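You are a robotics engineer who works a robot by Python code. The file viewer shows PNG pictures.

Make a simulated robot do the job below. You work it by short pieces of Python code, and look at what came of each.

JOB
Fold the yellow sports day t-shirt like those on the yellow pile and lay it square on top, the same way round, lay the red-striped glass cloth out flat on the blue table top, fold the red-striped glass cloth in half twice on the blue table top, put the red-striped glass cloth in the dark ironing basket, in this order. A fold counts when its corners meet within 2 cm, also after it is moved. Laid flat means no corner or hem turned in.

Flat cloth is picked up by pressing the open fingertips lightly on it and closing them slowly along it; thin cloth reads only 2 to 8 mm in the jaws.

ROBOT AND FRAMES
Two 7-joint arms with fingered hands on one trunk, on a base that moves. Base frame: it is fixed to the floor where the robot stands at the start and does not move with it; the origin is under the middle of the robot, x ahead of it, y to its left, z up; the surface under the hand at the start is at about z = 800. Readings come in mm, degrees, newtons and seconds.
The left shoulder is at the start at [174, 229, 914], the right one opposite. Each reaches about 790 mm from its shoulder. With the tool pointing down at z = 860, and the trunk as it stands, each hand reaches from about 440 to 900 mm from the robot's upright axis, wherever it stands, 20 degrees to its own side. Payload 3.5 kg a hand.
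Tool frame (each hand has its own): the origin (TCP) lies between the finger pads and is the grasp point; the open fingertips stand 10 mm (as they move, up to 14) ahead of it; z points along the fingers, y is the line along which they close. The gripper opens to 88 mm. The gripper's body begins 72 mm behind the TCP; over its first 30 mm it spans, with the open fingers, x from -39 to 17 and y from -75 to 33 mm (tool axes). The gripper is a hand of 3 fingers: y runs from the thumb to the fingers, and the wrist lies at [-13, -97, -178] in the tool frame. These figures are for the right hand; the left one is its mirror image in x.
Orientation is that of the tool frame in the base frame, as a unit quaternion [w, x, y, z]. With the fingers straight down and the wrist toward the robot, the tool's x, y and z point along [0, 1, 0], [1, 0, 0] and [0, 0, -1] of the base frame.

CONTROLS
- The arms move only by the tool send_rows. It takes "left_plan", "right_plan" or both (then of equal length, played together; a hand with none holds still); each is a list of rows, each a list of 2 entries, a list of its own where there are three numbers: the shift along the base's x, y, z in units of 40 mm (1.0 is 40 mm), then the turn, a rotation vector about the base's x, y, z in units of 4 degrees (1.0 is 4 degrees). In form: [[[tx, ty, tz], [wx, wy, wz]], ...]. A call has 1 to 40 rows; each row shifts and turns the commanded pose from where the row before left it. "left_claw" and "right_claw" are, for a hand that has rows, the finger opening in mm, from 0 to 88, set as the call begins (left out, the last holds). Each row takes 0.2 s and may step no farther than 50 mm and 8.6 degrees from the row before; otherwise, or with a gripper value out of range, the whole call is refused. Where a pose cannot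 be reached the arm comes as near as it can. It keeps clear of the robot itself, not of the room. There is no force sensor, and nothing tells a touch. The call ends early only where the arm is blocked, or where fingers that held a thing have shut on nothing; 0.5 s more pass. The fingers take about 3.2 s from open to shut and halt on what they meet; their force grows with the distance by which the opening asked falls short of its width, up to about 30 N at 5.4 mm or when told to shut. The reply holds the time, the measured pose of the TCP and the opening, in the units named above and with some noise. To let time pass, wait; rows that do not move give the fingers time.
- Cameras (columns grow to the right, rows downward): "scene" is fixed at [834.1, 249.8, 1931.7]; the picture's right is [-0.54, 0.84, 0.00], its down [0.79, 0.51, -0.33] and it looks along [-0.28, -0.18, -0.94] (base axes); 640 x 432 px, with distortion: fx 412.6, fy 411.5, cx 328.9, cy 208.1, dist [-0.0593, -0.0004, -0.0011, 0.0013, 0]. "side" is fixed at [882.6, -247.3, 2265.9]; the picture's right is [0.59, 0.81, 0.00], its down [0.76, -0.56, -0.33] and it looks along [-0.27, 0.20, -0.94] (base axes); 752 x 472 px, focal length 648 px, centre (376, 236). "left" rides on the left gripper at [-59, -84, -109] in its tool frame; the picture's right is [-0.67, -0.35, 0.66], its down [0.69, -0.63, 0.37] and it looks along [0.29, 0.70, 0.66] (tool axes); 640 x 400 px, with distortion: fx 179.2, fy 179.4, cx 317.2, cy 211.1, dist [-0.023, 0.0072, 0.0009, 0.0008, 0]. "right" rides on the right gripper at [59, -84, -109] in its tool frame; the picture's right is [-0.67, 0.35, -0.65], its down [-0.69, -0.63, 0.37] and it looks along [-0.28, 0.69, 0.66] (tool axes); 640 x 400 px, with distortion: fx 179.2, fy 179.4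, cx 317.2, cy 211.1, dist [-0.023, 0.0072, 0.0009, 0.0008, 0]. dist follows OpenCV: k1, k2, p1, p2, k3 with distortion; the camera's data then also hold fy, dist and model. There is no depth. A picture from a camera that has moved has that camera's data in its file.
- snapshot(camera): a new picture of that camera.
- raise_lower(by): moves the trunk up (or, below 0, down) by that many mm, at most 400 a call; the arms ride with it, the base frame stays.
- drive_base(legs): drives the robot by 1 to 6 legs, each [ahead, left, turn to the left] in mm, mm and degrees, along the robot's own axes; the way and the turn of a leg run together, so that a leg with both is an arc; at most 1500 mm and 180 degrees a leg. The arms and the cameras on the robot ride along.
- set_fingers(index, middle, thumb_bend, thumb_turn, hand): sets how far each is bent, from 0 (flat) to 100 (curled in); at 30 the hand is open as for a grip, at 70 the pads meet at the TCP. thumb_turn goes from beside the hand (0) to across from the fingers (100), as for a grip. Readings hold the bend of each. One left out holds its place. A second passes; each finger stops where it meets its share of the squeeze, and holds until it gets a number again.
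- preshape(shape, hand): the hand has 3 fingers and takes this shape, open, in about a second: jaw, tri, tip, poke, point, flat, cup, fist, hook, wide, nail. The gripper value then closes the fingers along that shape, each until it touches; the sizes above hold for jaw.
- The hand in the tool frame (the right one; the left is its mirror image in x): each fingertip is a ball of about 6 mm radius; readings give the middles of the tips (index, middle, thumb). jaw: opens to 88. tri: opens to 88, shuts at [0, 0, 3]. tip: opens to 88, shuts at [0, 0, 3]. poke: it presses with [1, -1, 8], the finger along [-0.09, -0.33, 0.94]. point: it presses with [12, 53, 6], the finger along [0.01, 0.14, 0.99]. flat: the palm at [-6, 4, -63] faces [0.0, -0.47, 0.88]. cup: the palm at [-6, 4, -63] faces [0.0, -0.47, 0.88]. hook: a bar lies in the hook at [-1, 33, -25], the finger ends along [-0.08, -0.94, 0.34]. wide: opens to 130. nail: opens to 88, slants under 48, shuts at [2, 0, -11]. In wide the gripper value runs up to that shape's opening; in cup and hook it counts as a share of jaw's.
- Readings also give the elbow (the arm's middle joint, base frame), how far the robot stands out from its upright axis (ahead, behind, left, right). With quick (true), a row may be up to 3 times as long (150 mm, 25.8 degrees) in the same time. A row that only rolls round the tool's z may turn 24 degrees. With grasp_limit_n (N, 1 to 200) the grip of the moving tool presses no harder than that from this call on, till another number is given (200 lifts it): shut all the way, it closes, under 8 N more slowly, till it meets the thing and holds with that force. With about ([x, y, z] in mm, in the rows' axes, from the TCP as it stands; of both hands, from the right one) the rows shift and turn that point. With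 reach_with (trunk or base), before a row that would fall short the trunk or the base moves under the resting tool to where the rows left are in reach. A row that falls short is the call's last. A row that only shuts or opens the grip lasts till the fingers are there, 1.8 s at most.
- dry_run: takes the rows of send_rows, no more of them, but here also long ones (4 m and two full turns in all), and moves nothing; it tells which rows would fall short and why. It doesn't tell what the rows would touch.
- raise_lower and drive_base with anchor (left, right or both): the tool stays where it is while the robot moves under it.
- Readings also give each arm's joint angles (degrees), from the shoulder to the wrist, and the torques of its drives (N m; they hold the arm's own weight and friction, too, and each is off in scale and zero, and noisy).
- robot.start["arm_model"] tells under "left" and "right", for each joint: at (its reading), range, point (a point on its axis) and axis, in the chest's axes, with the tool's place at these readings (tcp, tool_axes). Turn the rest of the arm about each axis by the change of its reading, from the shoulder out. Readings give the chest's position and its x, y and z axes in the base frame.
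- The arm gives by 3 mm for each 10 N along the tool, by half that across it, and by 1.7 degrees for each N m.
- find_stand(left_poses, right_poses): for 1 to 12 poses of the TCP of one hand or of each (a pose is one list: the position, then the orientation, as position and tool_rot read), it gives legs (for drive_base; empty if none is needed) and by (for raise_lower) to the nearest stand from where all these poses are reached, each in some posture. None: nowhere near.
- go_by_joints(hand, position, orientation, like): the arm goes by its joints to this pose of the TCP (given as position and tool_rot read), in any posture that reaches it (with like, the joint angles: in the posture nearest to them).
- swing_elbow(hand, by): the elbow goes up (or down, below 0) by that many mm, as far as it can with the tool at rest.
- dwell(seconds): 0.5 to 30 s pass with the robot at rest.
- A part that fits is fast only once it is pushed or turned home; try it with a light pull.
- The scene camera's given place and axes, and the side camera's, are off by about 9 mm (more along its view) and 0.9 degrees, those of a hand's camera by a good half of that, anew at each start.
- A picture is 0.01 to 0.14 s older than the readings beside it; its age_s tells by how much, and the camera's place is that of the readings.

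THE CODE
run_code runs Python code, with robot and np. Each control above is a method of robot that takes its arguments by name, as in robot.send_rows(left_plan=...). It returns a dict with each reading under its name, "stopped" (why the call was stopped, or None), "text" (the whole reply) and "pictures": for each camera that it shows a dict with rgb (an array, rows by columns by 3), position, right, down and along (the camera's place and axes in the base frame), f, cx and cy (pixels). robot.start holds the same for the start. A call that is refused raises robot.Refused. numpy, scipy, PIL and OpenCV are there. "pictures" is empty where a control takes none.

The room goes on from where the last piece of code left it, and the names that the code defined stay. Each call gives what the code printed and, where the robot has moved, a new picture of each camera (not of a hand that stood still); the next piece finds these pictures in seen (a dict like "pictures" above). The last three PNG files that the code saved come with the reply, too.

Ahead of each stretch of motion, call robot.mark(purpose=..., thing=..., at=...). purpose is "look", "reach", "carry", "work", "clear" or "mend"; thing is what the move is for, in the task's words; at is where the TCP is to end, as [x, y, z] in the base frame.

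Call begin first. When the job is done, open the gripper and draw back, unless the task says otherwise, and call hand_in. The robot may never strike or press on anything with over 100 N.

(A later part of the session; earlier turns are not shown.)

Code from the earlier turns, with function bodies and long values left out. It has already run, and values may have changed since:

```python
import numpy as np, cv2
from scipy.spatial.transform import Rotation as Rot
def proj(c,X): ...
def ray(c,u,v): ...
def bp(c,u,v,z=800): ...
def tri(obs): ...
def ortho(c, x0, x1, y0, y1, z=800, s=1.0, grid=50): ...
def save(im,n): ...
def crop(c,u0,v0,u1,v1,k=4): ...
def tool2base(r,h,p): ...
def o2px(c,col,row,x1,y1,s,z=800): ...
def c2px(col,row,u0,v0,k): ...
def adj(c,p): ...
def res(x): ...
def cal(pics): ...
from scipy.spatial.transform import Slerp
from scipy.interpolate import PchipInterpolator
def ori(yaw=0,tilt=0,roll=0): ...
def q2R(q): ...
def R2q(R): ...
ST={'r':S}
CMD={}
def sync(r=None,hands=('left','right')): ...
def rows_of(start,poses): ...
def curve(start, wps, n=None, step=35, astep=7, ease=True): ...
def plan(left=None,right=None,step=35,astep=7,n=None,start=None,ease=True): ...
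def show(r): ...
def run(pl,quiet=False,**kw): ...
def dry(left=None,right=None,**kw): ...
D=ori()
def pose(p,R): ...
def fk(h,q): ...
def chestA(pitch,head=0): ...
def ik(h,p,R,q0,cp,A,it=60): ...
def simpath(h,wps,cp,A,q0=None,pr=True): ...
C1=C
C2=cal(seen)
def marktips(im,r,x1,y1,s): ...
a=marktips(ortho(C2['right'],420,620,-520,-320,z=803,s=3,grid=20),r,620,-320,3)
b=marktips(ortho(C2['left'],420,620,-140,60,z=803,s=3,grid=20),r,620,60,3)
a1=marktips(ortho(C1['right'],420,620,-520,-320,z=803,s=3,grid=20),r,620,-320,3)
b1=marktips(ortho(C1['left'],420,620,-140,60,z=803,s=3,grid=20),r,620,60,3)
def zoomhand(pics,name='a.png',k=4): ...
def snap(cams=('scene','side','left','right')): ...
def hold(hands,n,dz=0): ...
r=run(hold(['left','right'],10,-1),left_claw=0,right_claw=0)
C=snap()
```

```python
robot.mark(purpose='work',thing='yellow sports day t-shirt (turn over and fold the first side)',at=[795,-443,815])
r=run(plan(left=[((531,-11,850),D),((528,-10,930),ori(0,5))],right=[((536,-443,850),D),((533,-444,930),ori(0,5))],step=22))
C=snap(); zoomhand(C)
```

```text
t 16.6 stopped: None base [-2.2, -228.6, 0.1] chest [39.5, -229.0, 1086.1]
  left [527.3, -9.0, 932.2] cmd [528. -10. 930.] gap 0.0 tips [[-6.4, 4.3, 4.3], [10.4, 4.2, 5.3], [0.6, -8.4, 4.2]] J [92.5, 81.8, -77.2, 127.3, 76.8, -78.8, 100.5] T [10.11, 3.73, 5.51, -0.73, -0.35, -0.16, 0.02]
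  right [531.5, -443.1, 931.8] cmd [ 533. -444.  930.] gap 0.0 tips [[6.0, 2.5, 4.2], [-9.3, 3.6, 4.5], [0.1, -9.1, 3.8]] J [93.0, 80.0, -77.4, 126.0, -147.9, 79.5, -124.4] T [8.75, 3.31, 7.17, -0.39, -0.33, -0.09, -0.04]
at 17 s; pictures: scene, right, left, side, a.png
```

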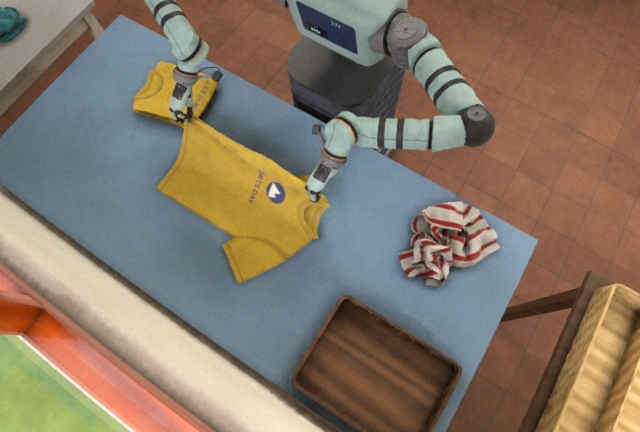

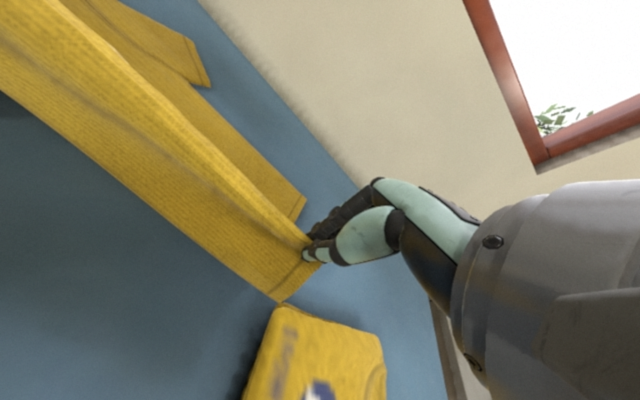

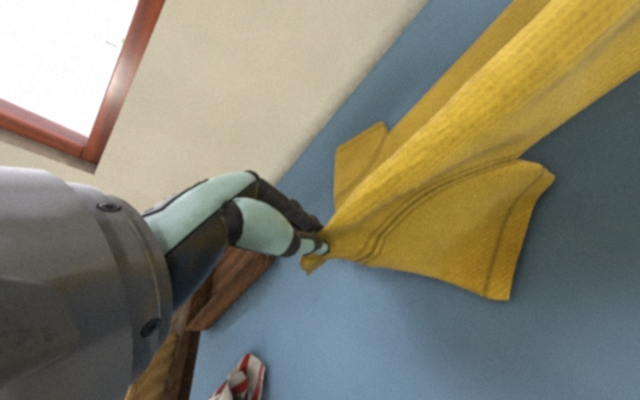

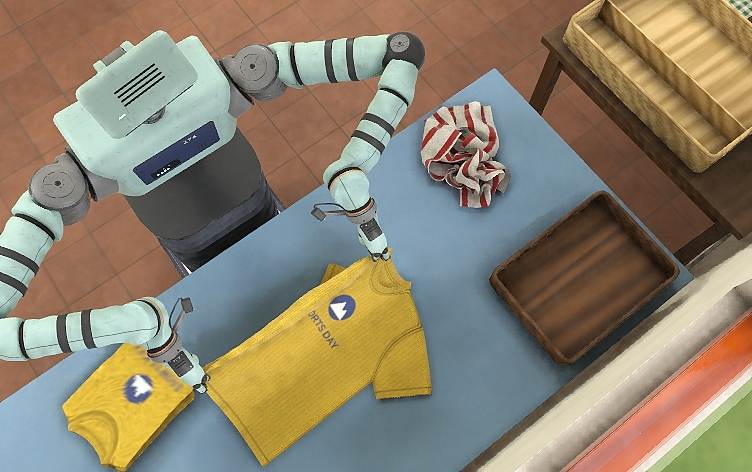

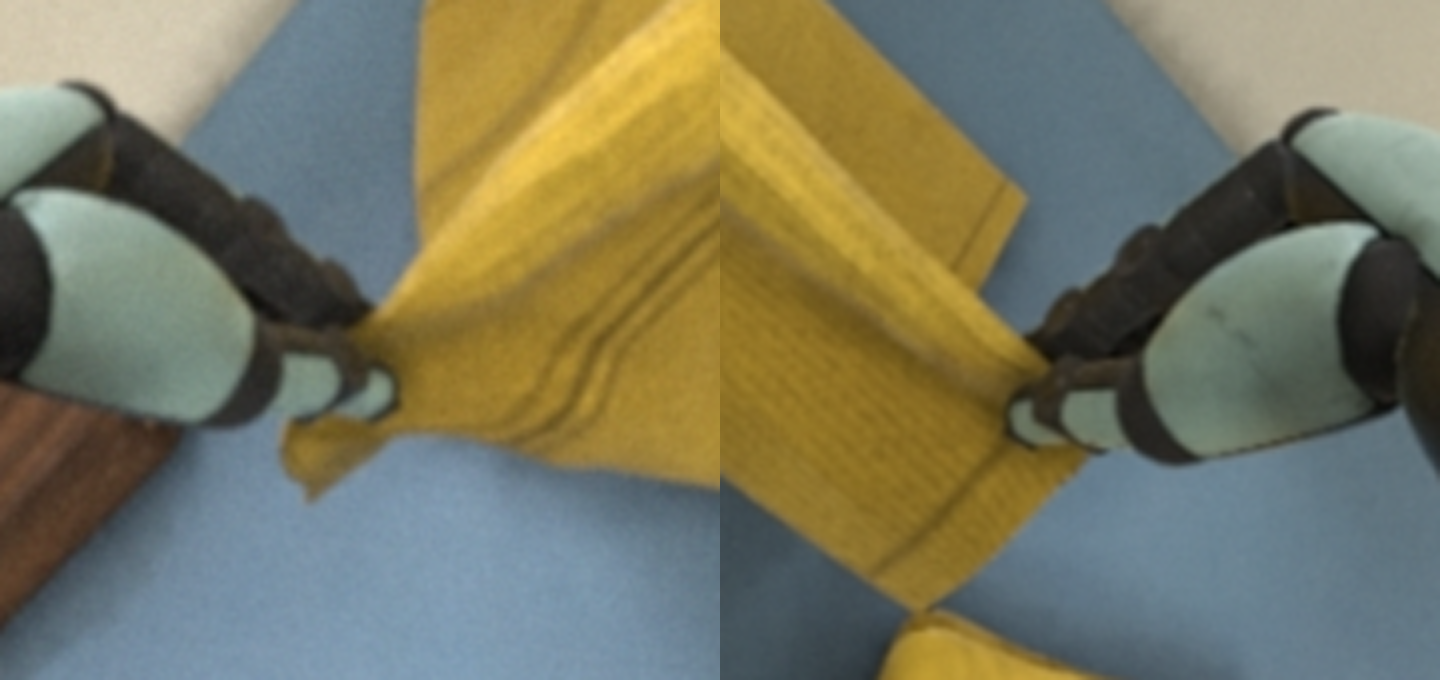

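```python
r=run(plan(left=[((505,5,1060),ori(0,10)),((425,26,1190),ori(0,12))],right=[((508,-430,1060),ori(0,10)),((425,-409,1190),ori(0,12))],step=28))
C=snap()
```

```text
t 20.0 stopped: None base [-2.2, -228.6, 0.1] chest [38.5, -228.7, 1086.1]
  left [424.2, 27.8, 1191.6] cmd [ 425.   26. 1190.] gap 0.0 tips [[-5.8, 4.5, 4.0], [10.4, 4.2, 5.3], [-0.1, -7.2, 3.8]] J [123.5, 99.7, -59.4, 127.2, 128.0, -106.7, 92.7] T [6.42, -1.43, 3.78, -2.93, -0.37, -0.22, 0.06]
  right [424.1, -408.1, 1191.5] cmd [ 425. -409. 1190.] gap 0.0 tips [[6.0, 2.5, 4.2], [-9.3, 3.6, 4.5], [0.1, -9.1, 3.8]] J [130.2, 84.4, -63.1, 127.4, -126.6, 114.3, -144.3] T [6.4, 0.11, 5.06, -3.43, -0.39, -0.18, 0.06]
at 21 s; pictures: scene, right, left, side
```

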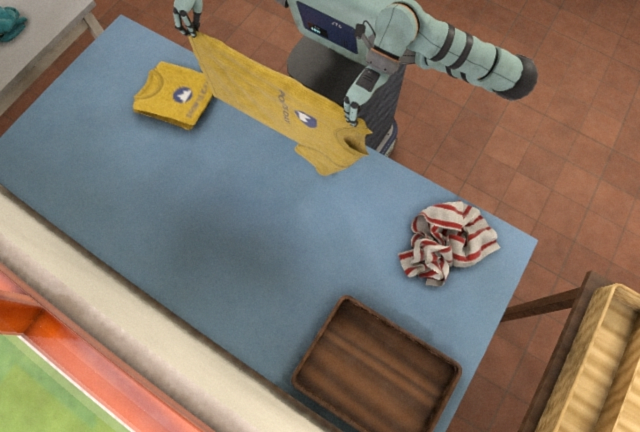

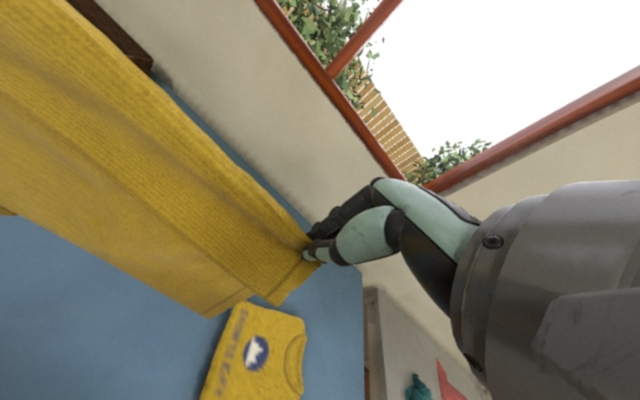

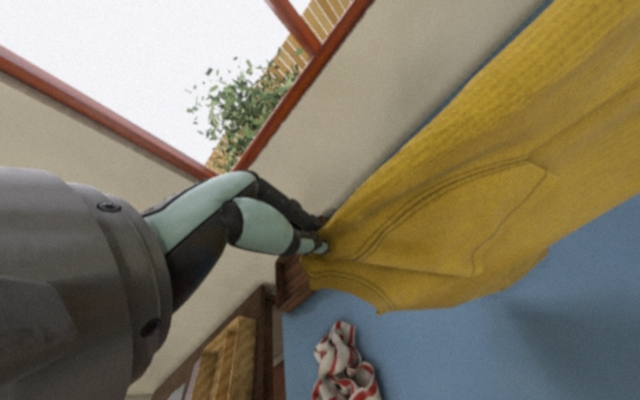

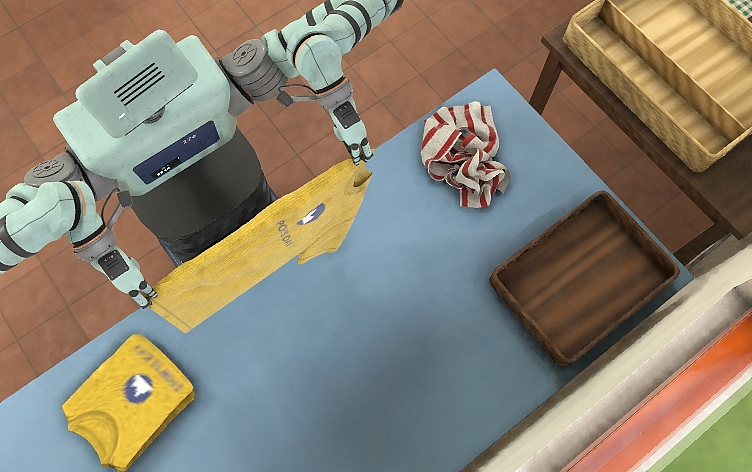

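```python
C=cal(seen)
save(np.hstack([crop(C['scene'],270,100,390,190,6),crop(C['side'],270,180,390,270,6)]),'a.png')
print(tri([(C['scene'],323,175),(C['side'],335,252)]), tri([(C['scene'],295,149),(C['side'],300,264)]), tri([(C['scene'],213,96),(C['side'],188,332)]))
```

```text
(array([427.17857807, -56.20852606, 797.20621067]), [3.138863260369769, 3.13886326036987]) (array([ 430.60591623, -146.4276525 ,  880.18958135]), [1.7439239726121654, 1.7439239726121682]) (array([ 437.95806863, -418.90787046,  943.05256662]), [0.845603210072583, 0.8456032100727341])
at 21 s; pictures: a.png
```

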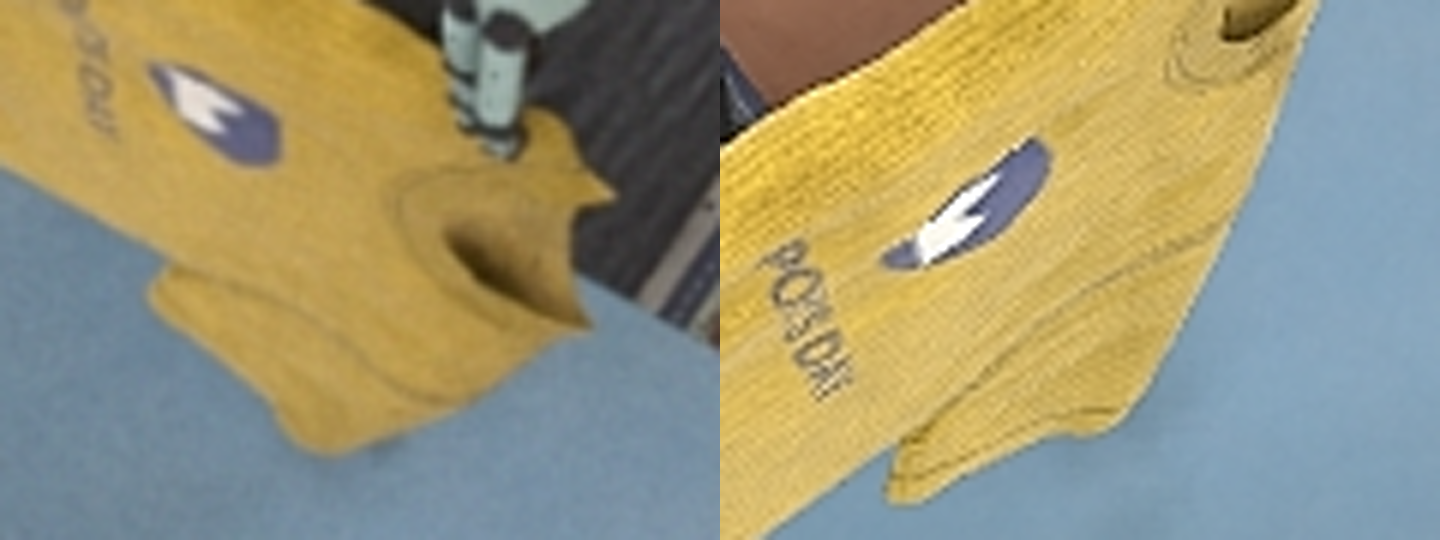

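```python
path=[(480,1160,12),(640,1005,12),(785,850,12),(812,819,12)]
L=[((x,26,z),ori(0,t)) for x,z,t in path]; Rr=[((x,-409,z),ori(0,t)) for x,z,t in path]
d=dry(left=L,right=Rr)
if 'every row' in d['text']:
    r=run(plan(left=L,right=Rr,step=24))
    C=snap(); save(ortho(C['side'],300,950,-550,200,z=806,s=1.5),'a.png')
```

```text
every row is in reach
left fingertips at the last pose, as now bent (base frame): [[817.0, 21.0, 818.0], [816.0, 37.0, 816.0], [805.0, 27.0, 815.0]]
right fingertips at the last pose, as now bent (base frame): [[814.0, -402.0, 817.0], [815.0, -417.0, 818.0], [802.0, -408.0, 815.0]]
t 29.1 stopped: None base [-2.2, -228.6, 0.1] chest [42.3, -228.8, 1083.1]
  left [814.1, 27.1, 818.2] cmd [812.  26. 819.] gap 0.0 tips [[-5.8, 4.5, 4.0], [10.4, 4.2, 5.3], [-0.1, -7.2, 3.8]] J [87.8, 24.0, -48.2, 8.6, 73.8, -36.5, 11.0] T [18.26, 5.31, 0.96, 1.67, -0.1, 0.24, 0.05]
  right [812.9, -407.9, 818.1] cmd [ 812. -409.  819.] gap 0.0 tips [[6.0, 2.5, 4.2], [-9.3, 3.6, 4.5], [0.1, -9.1, 3.8]] J [90.5, 17.5, -59.1, 9.4, -128.5, 37.2, -172.1] T [14.51, 4.06, 0.8, 1.44, -0.17, -0.28, 0.03]
at 29 s; pictures: scene, right, left, side, a.png
```

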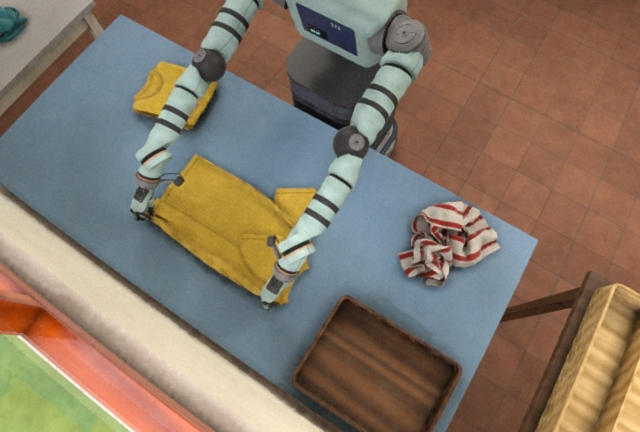

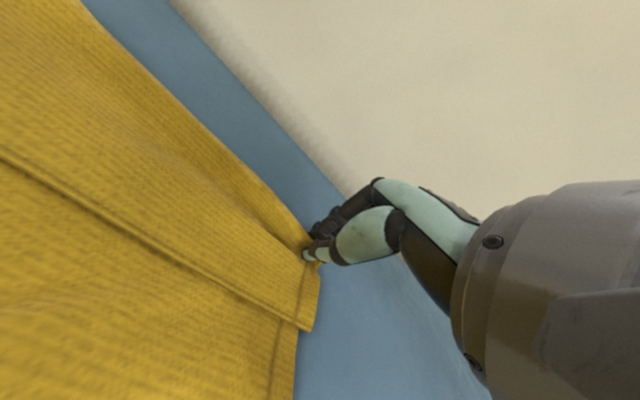

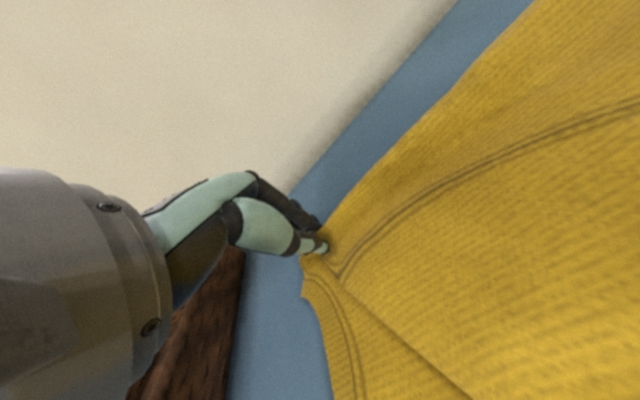

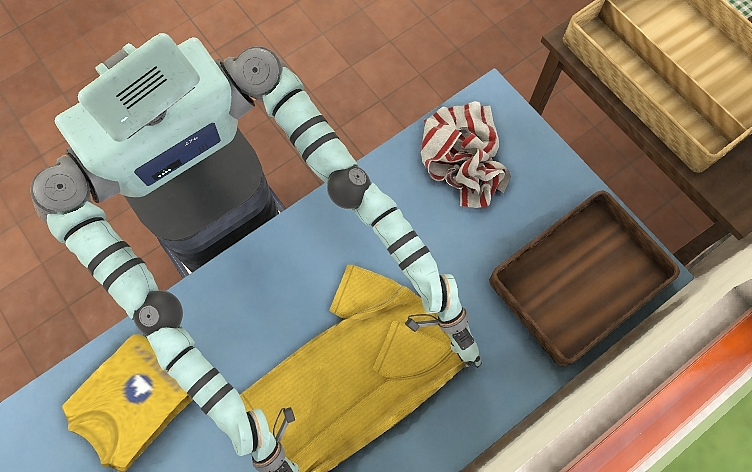

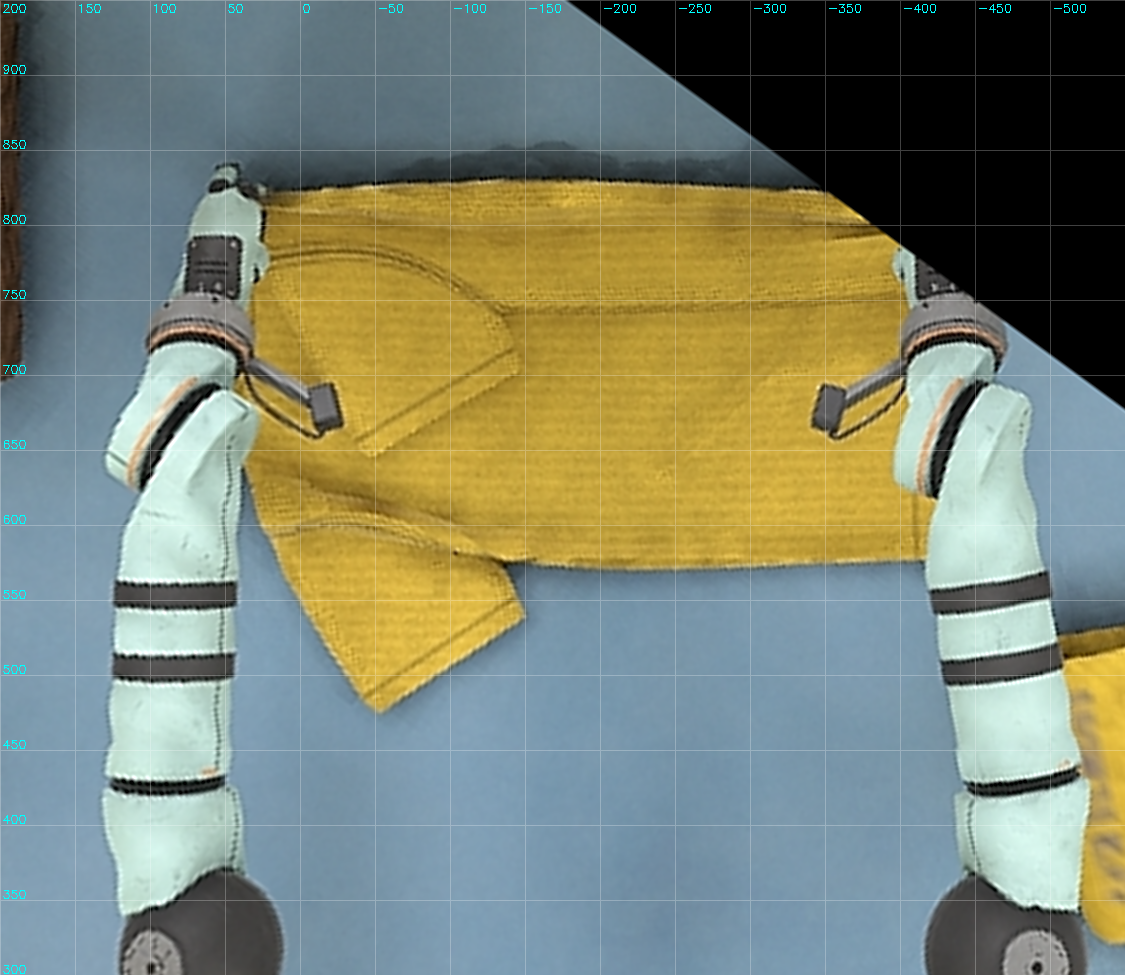

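```python
robot.mark(purpose='clear',thing='yellow sports day t-shirt',at=[790,-409,870])
r=run(hold(['left','right'],5,3),left_claw=30,right_claw=30,quiet=True)
robot.mark(purpose='reach',thing='yellow sports day t-shirt (near sleeve and hem corner)',at=[592,-405,811])
r=run(plan(left=[((805,26,865),ori(0,12)),((680,0,905),ori(12,5)),((510,-70,885),ori(30,0))],right=[((805,-409,865),ori(0,12)),((710,-409,900),ori(0,5)),((590,-405,885),ori(0,0))],step=38))
C=snap(); save(ortho(C['side'],400,900,-520,150,z=806,s=2),'a.png'); save(ortho(C['scene'],400,900,-520,150,z=806,s=2),'b.png')
```

```text
t 33.3 stopped: None base [-2.2, -228.6, 0.1] chest [41.2, -229.4, 1082.7]
  left [509.3, -68.6, 886.6] cmd [510. -70. 885.] gap 31.8 tips [[-6.0, 19.9, 3.3], [9.4, 20.6, 3.0], [-0.3, -21.4, 1.6]] J [84.4, 57.0, -67.4, 122.1, 97.8, -129.7, 155.4] T [12.9, 3.66, 5.76, 0.16, -0.26, -0.22, 0.03]
  right [588.3, -404.8, 886.5] cmd [ 590. -405.  885.] gap 29.6 tips [[5.0, 21.5, 4.3], [-9.0, 20.6, 3.0], [-0.4, -22.1, 1.9]] J [93.6, 65.4, -80.8, 108.5, -145.4, 77.0, -127.4] T [10.8, 2.92, 7.64, -0.38, -0.23, -0.12, -0.02]
at 33 s; pictures: scene, right, left, side, a.png, b.png
```

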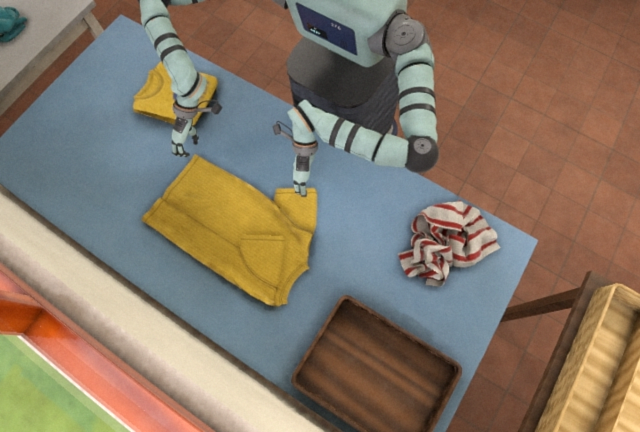

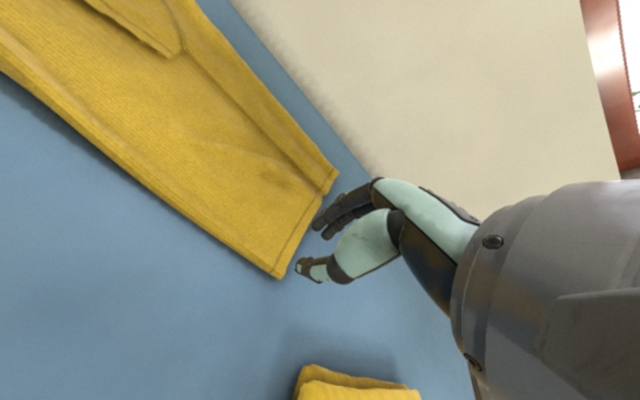

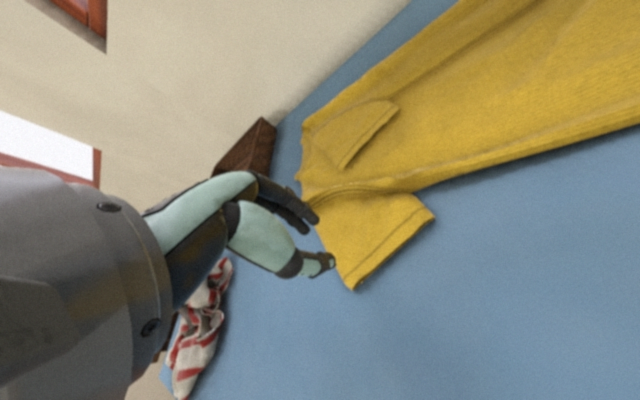

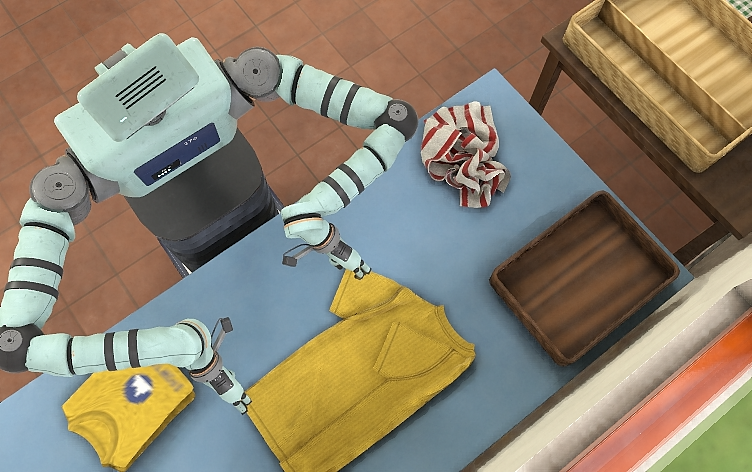

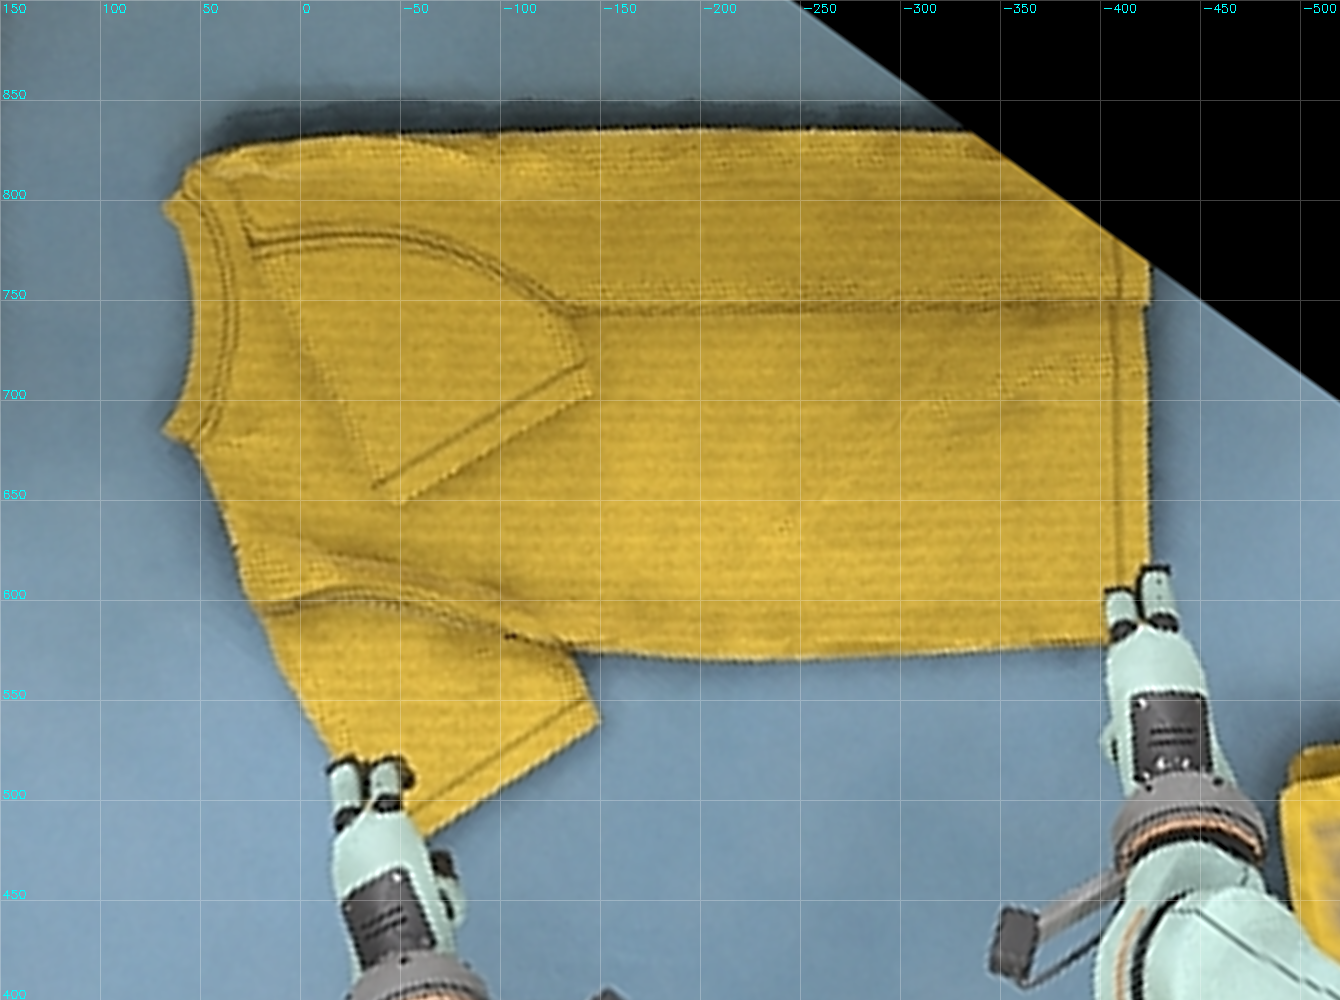

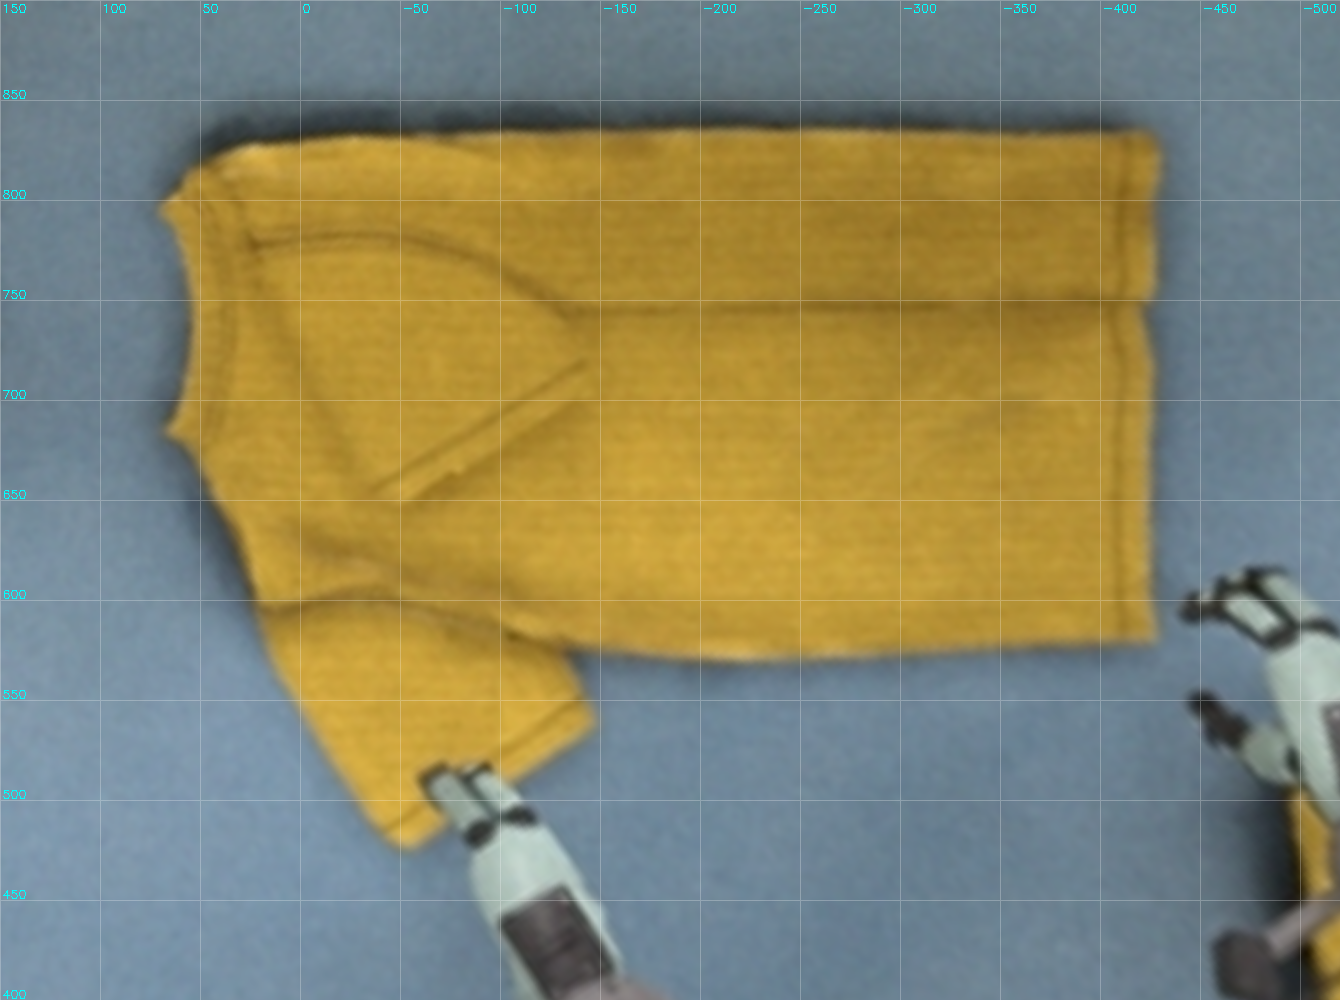

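```python
C=snap(); r=ST['r']
a=ortho(C['right'],520,720,-480,-280,z=805,s=3.5,grid=20)
b=ortho(C['left'],450,650,-170,30,z=805,s=3.5,grid=20)
save(np.hstack([b,a]),'a.png'); print(CMD['left'][0],CMD['right'][0])
```

```text
[510. -70. 885.] [ 590. -405.  885.]
at 33 s; pictures: a.png
```

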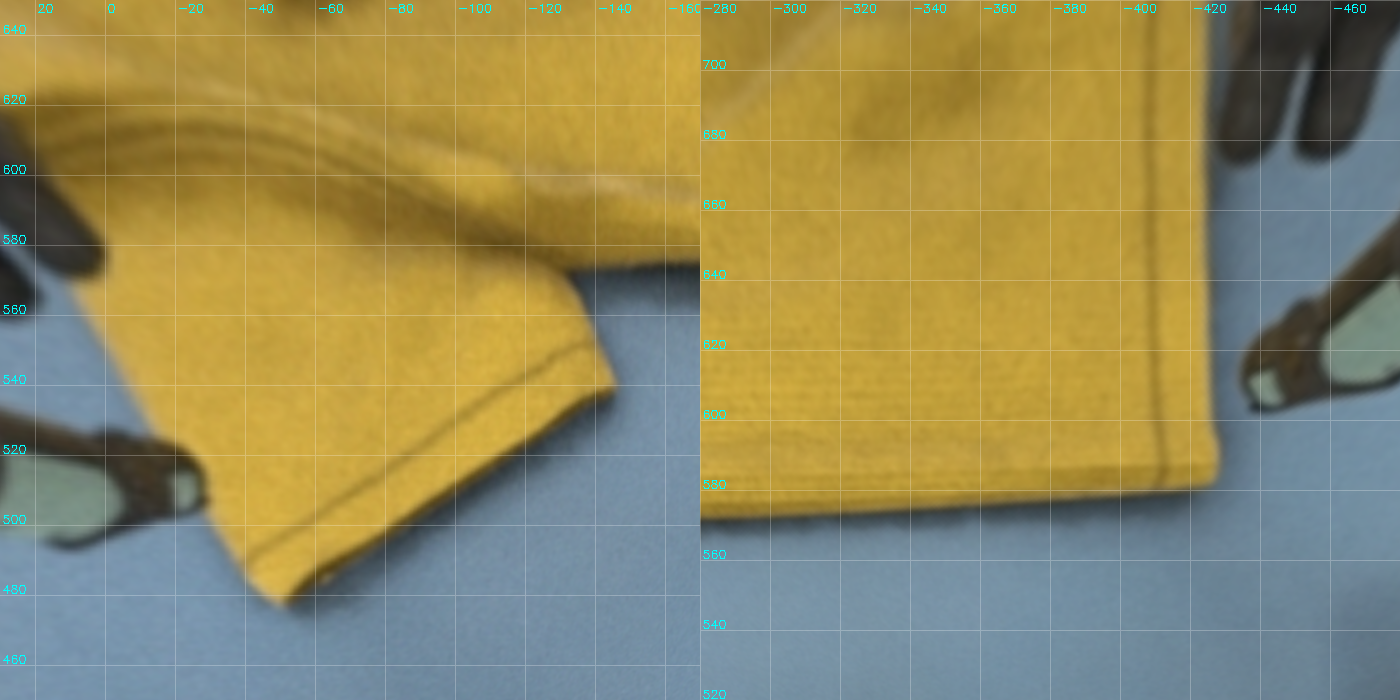

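```python
robot.mark(purpose='reach',thing='yellow sports day t-shirt (near sleeve and hem corner)',at=[603,-405,809])
OL=ori(32,2); OR=ori(0,2)
r=run(plan(left=[((517,-70,830),OL),((517,-70,809),OL)],right=[((603,-406,830),OR),((603,-406,809),OR)],step=18),left_claw=26,right_claw=26)
r=run(hold(['left','right'],6,-0.5),left_claw=0,right_claw=0)
C=snap(); zoomhand(C)
```

```text
t 35.0 stopped: None base [-2.2, -228.6, 0.1] chest [40.6, -229.3, 1082.9]
  left [516.1, -68.5, 811.7] cmd [517. -70. 809.] gap 27.4 tips [[-4.6, 19.3, 2.9], [9.3, 19.2, 2.9], [0.4, -19.4, 2.0]] J [76.1, 51.8, -71.7, 117.2, 82.5, -125.2, 155.1] T [11.07, 3.75, 4.7, 0.79, 0.04, -0.06, -0.05]
  right [601.4, -405.7, 811.2] cmd [ 603. -406.  809.] gap 27.4 tips [[5.4, 19.3, 2.8], [-9.6, 19.2, 3.4], [0.8, -19.8, 1.9]] J [85.2, 60.3, -82.9, 102.9, -154.5, 69.5, -120.7] T [9.91, 3.49, 6.49, 0.01, -0.08, 0.0, -0.08]
t 37.8 stopped: None base [-2.2, -228.6, 0.1] chest [40.0, -229.2, 1082.8]
  left [515.9, -68.3, 812.4] cmd [517.  -70.  808.5] gap 0.0 tips [[-5.9, 5.4, 3.0], [8.9, 0.0, 2.8], [-0.7, -6.1, 2.4]] J [76.2, 51.8, -71.7, 117.1, 82.6, -125.2, 155.0] T [10.72, 3.69, 4.37, 0.82, -0.02, 0.01, 0.02]
  right [601.2, -405.8, 811.9] cmd [ 603.  -406.   808.5] gap 0.0 tips [[5.9, 1.8, 2.7], [-9.2, 3.6, 3.5], [1.3, -8.1, 3.7]] J [85.2, 60.3, -82.9, 102.8, -154.4, 69.5, -120.9] T [9.27, 3.41, 5.84, 0.44, -0.02, 0.02, -0.01]
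at 38 s; pictures: scene, right, left, side, a.png
```

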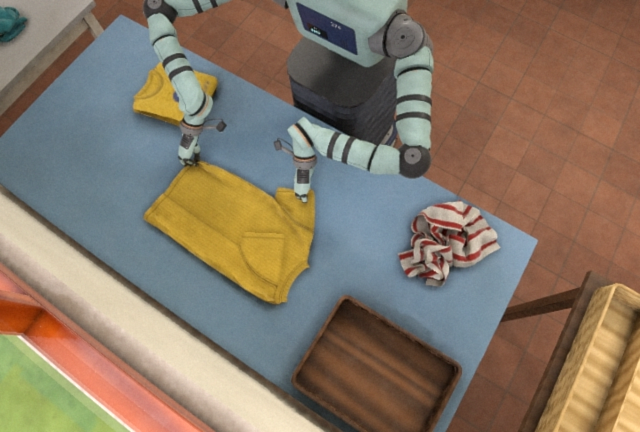

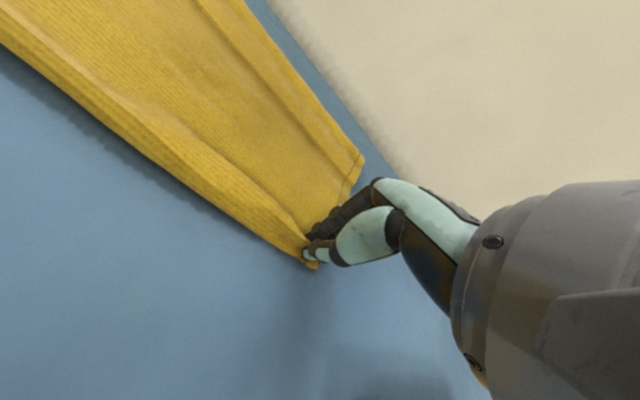

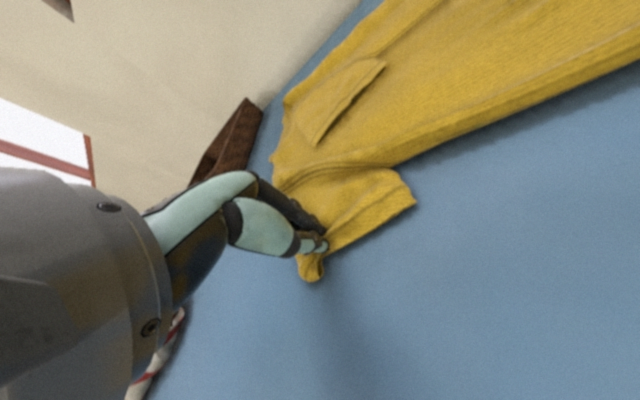

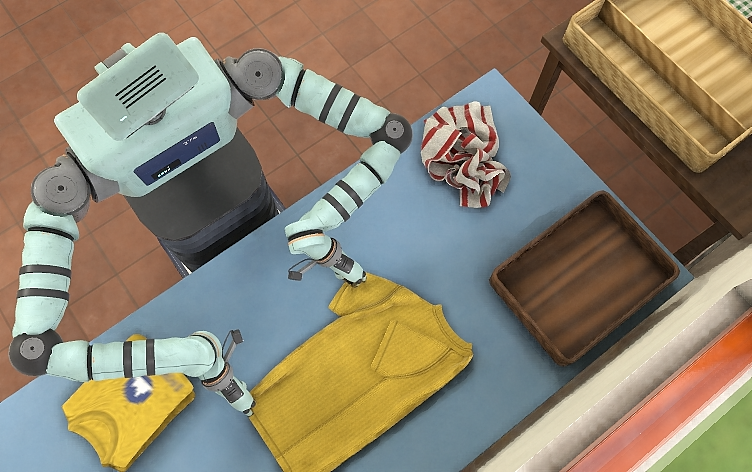

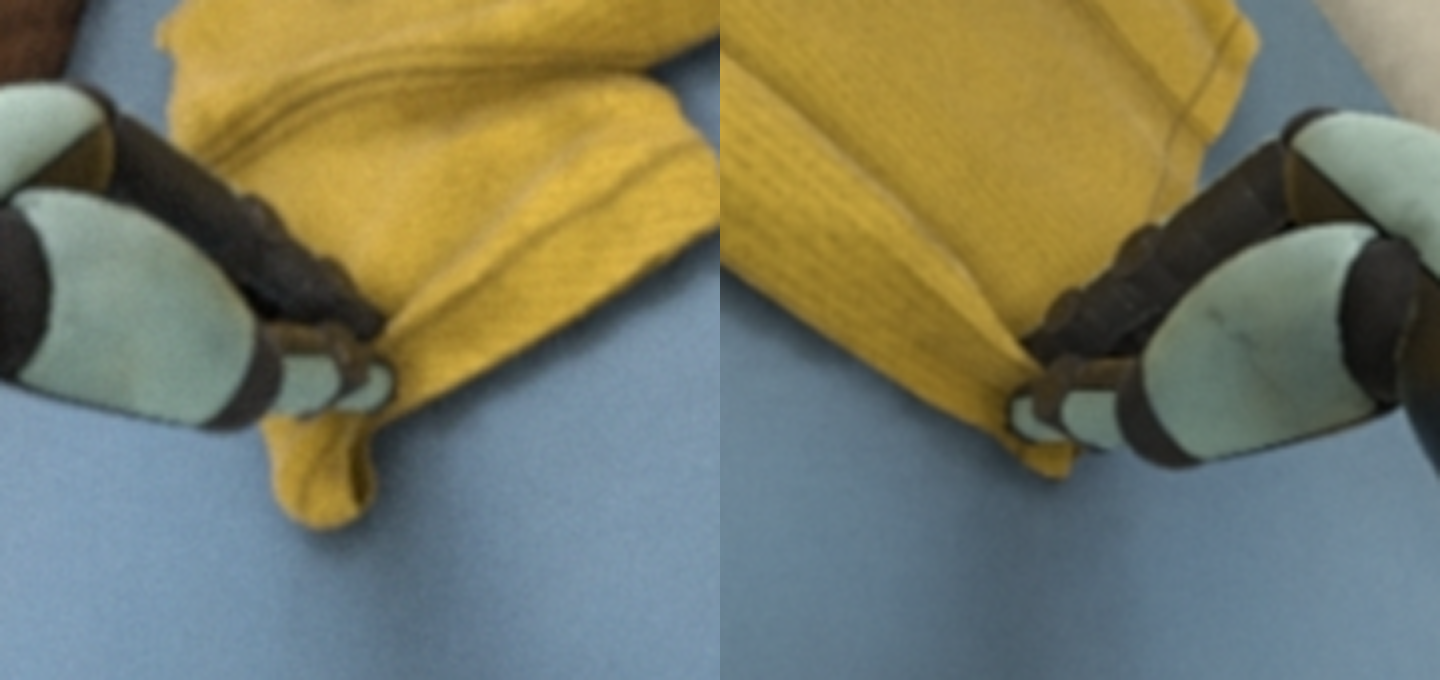

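```python
robot.mark(purpose='work',thing='yellow sports day t-shirt (fold the second side)',at=[690,-406,822])
L=[((550,-70,878),ori(22,2)),((650,-68,928),ori(0,4)),((735,-65,895),ori(-20,6)),((768,-63,850),ori(-28,8))]
Rr=[((615,-407,838),ori(0,2)),((648,-408,862),ori(0,2)),((675,-408,853),ori(0,2)),((686,-407,835),ori(0,2))]
d=dry(left=L,right=Rr)
def plan2(L,Rr,ns):
    # both hands pass their waypoints together; ns rows per leg
    out={}
    for h,W in (('left',L),('right',Rr)):
        if not W: continue
        ps=np.array([CMD[h][0]]+[w[0] for w in W],float); Rs=Rot.concatenate([CMD[h][1]]+[w[1] for w in W])
        t=np.r_[0,np.cumsum(ns)]; f=PchipInterpolator(t,ps); sl=Slerp(t,Rs)
        out[h]=[(f(i),sl(i)) for i in range(1,t[-1]+1)]
    return out
if 'every row' in d['text']:
    r=run(plan2(L,Rr,[4,5,4,3]))
    C=snap(); save(ortho(C['side'],500,900,-520,150,z=808,s=2),'a.png'); save(ortho(C['scene'],500,900,-520,150,z=808,s=2),'b.png')
```

```text
every row is in reach
left fingertips at the last pose, as now bent (base frame): [[769.0, -70.0, 849.0], [772.0, -54.0, 849.0], [762.0, -60.0, 848.0]]
right fingertips at the last pose, as now bent (base frame): [[687.0, -400.0, 834.0], [688.0, -415.0, 833.0], [677.0, -405.0, 833.0]]
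t 41.5 stopped: None base [-2.2, -228.6, 0.1] chest [42.4, -229.2, 1082.7]
  left [769.3, -61.7, 851.5] cmd [768. -63. 850.] gap 0.0 tips [[-5.9, 5.4, 3.0], [9.4, -3.0, 2.7], [-1.5, -5.7, 3.9]] J [81.2, 33.8, -44.8, 42.0, 87.1, -55.9, 2.9] T [17.04, 5.83, 3.56, 2.33, 0.13, 0.34, 0.01]
  right [685.0, -406.1, 836.5] cmd [ 686. -407.  835.] gap 0.0 tips [[6.0, 2.0, 3.8], [-8.8, 0.8, 2.6], [1.0, -7.8, 2.6]] J [89.7, 52.0, -81.0, 80.4, -141.0, 63.2, -135.0] T [11.98, 3.55, 7.46, -0.37, -0.23, -0.29, 0.03]
at 42 s; pictures: scene, right, left, side, a.png, b.png
```

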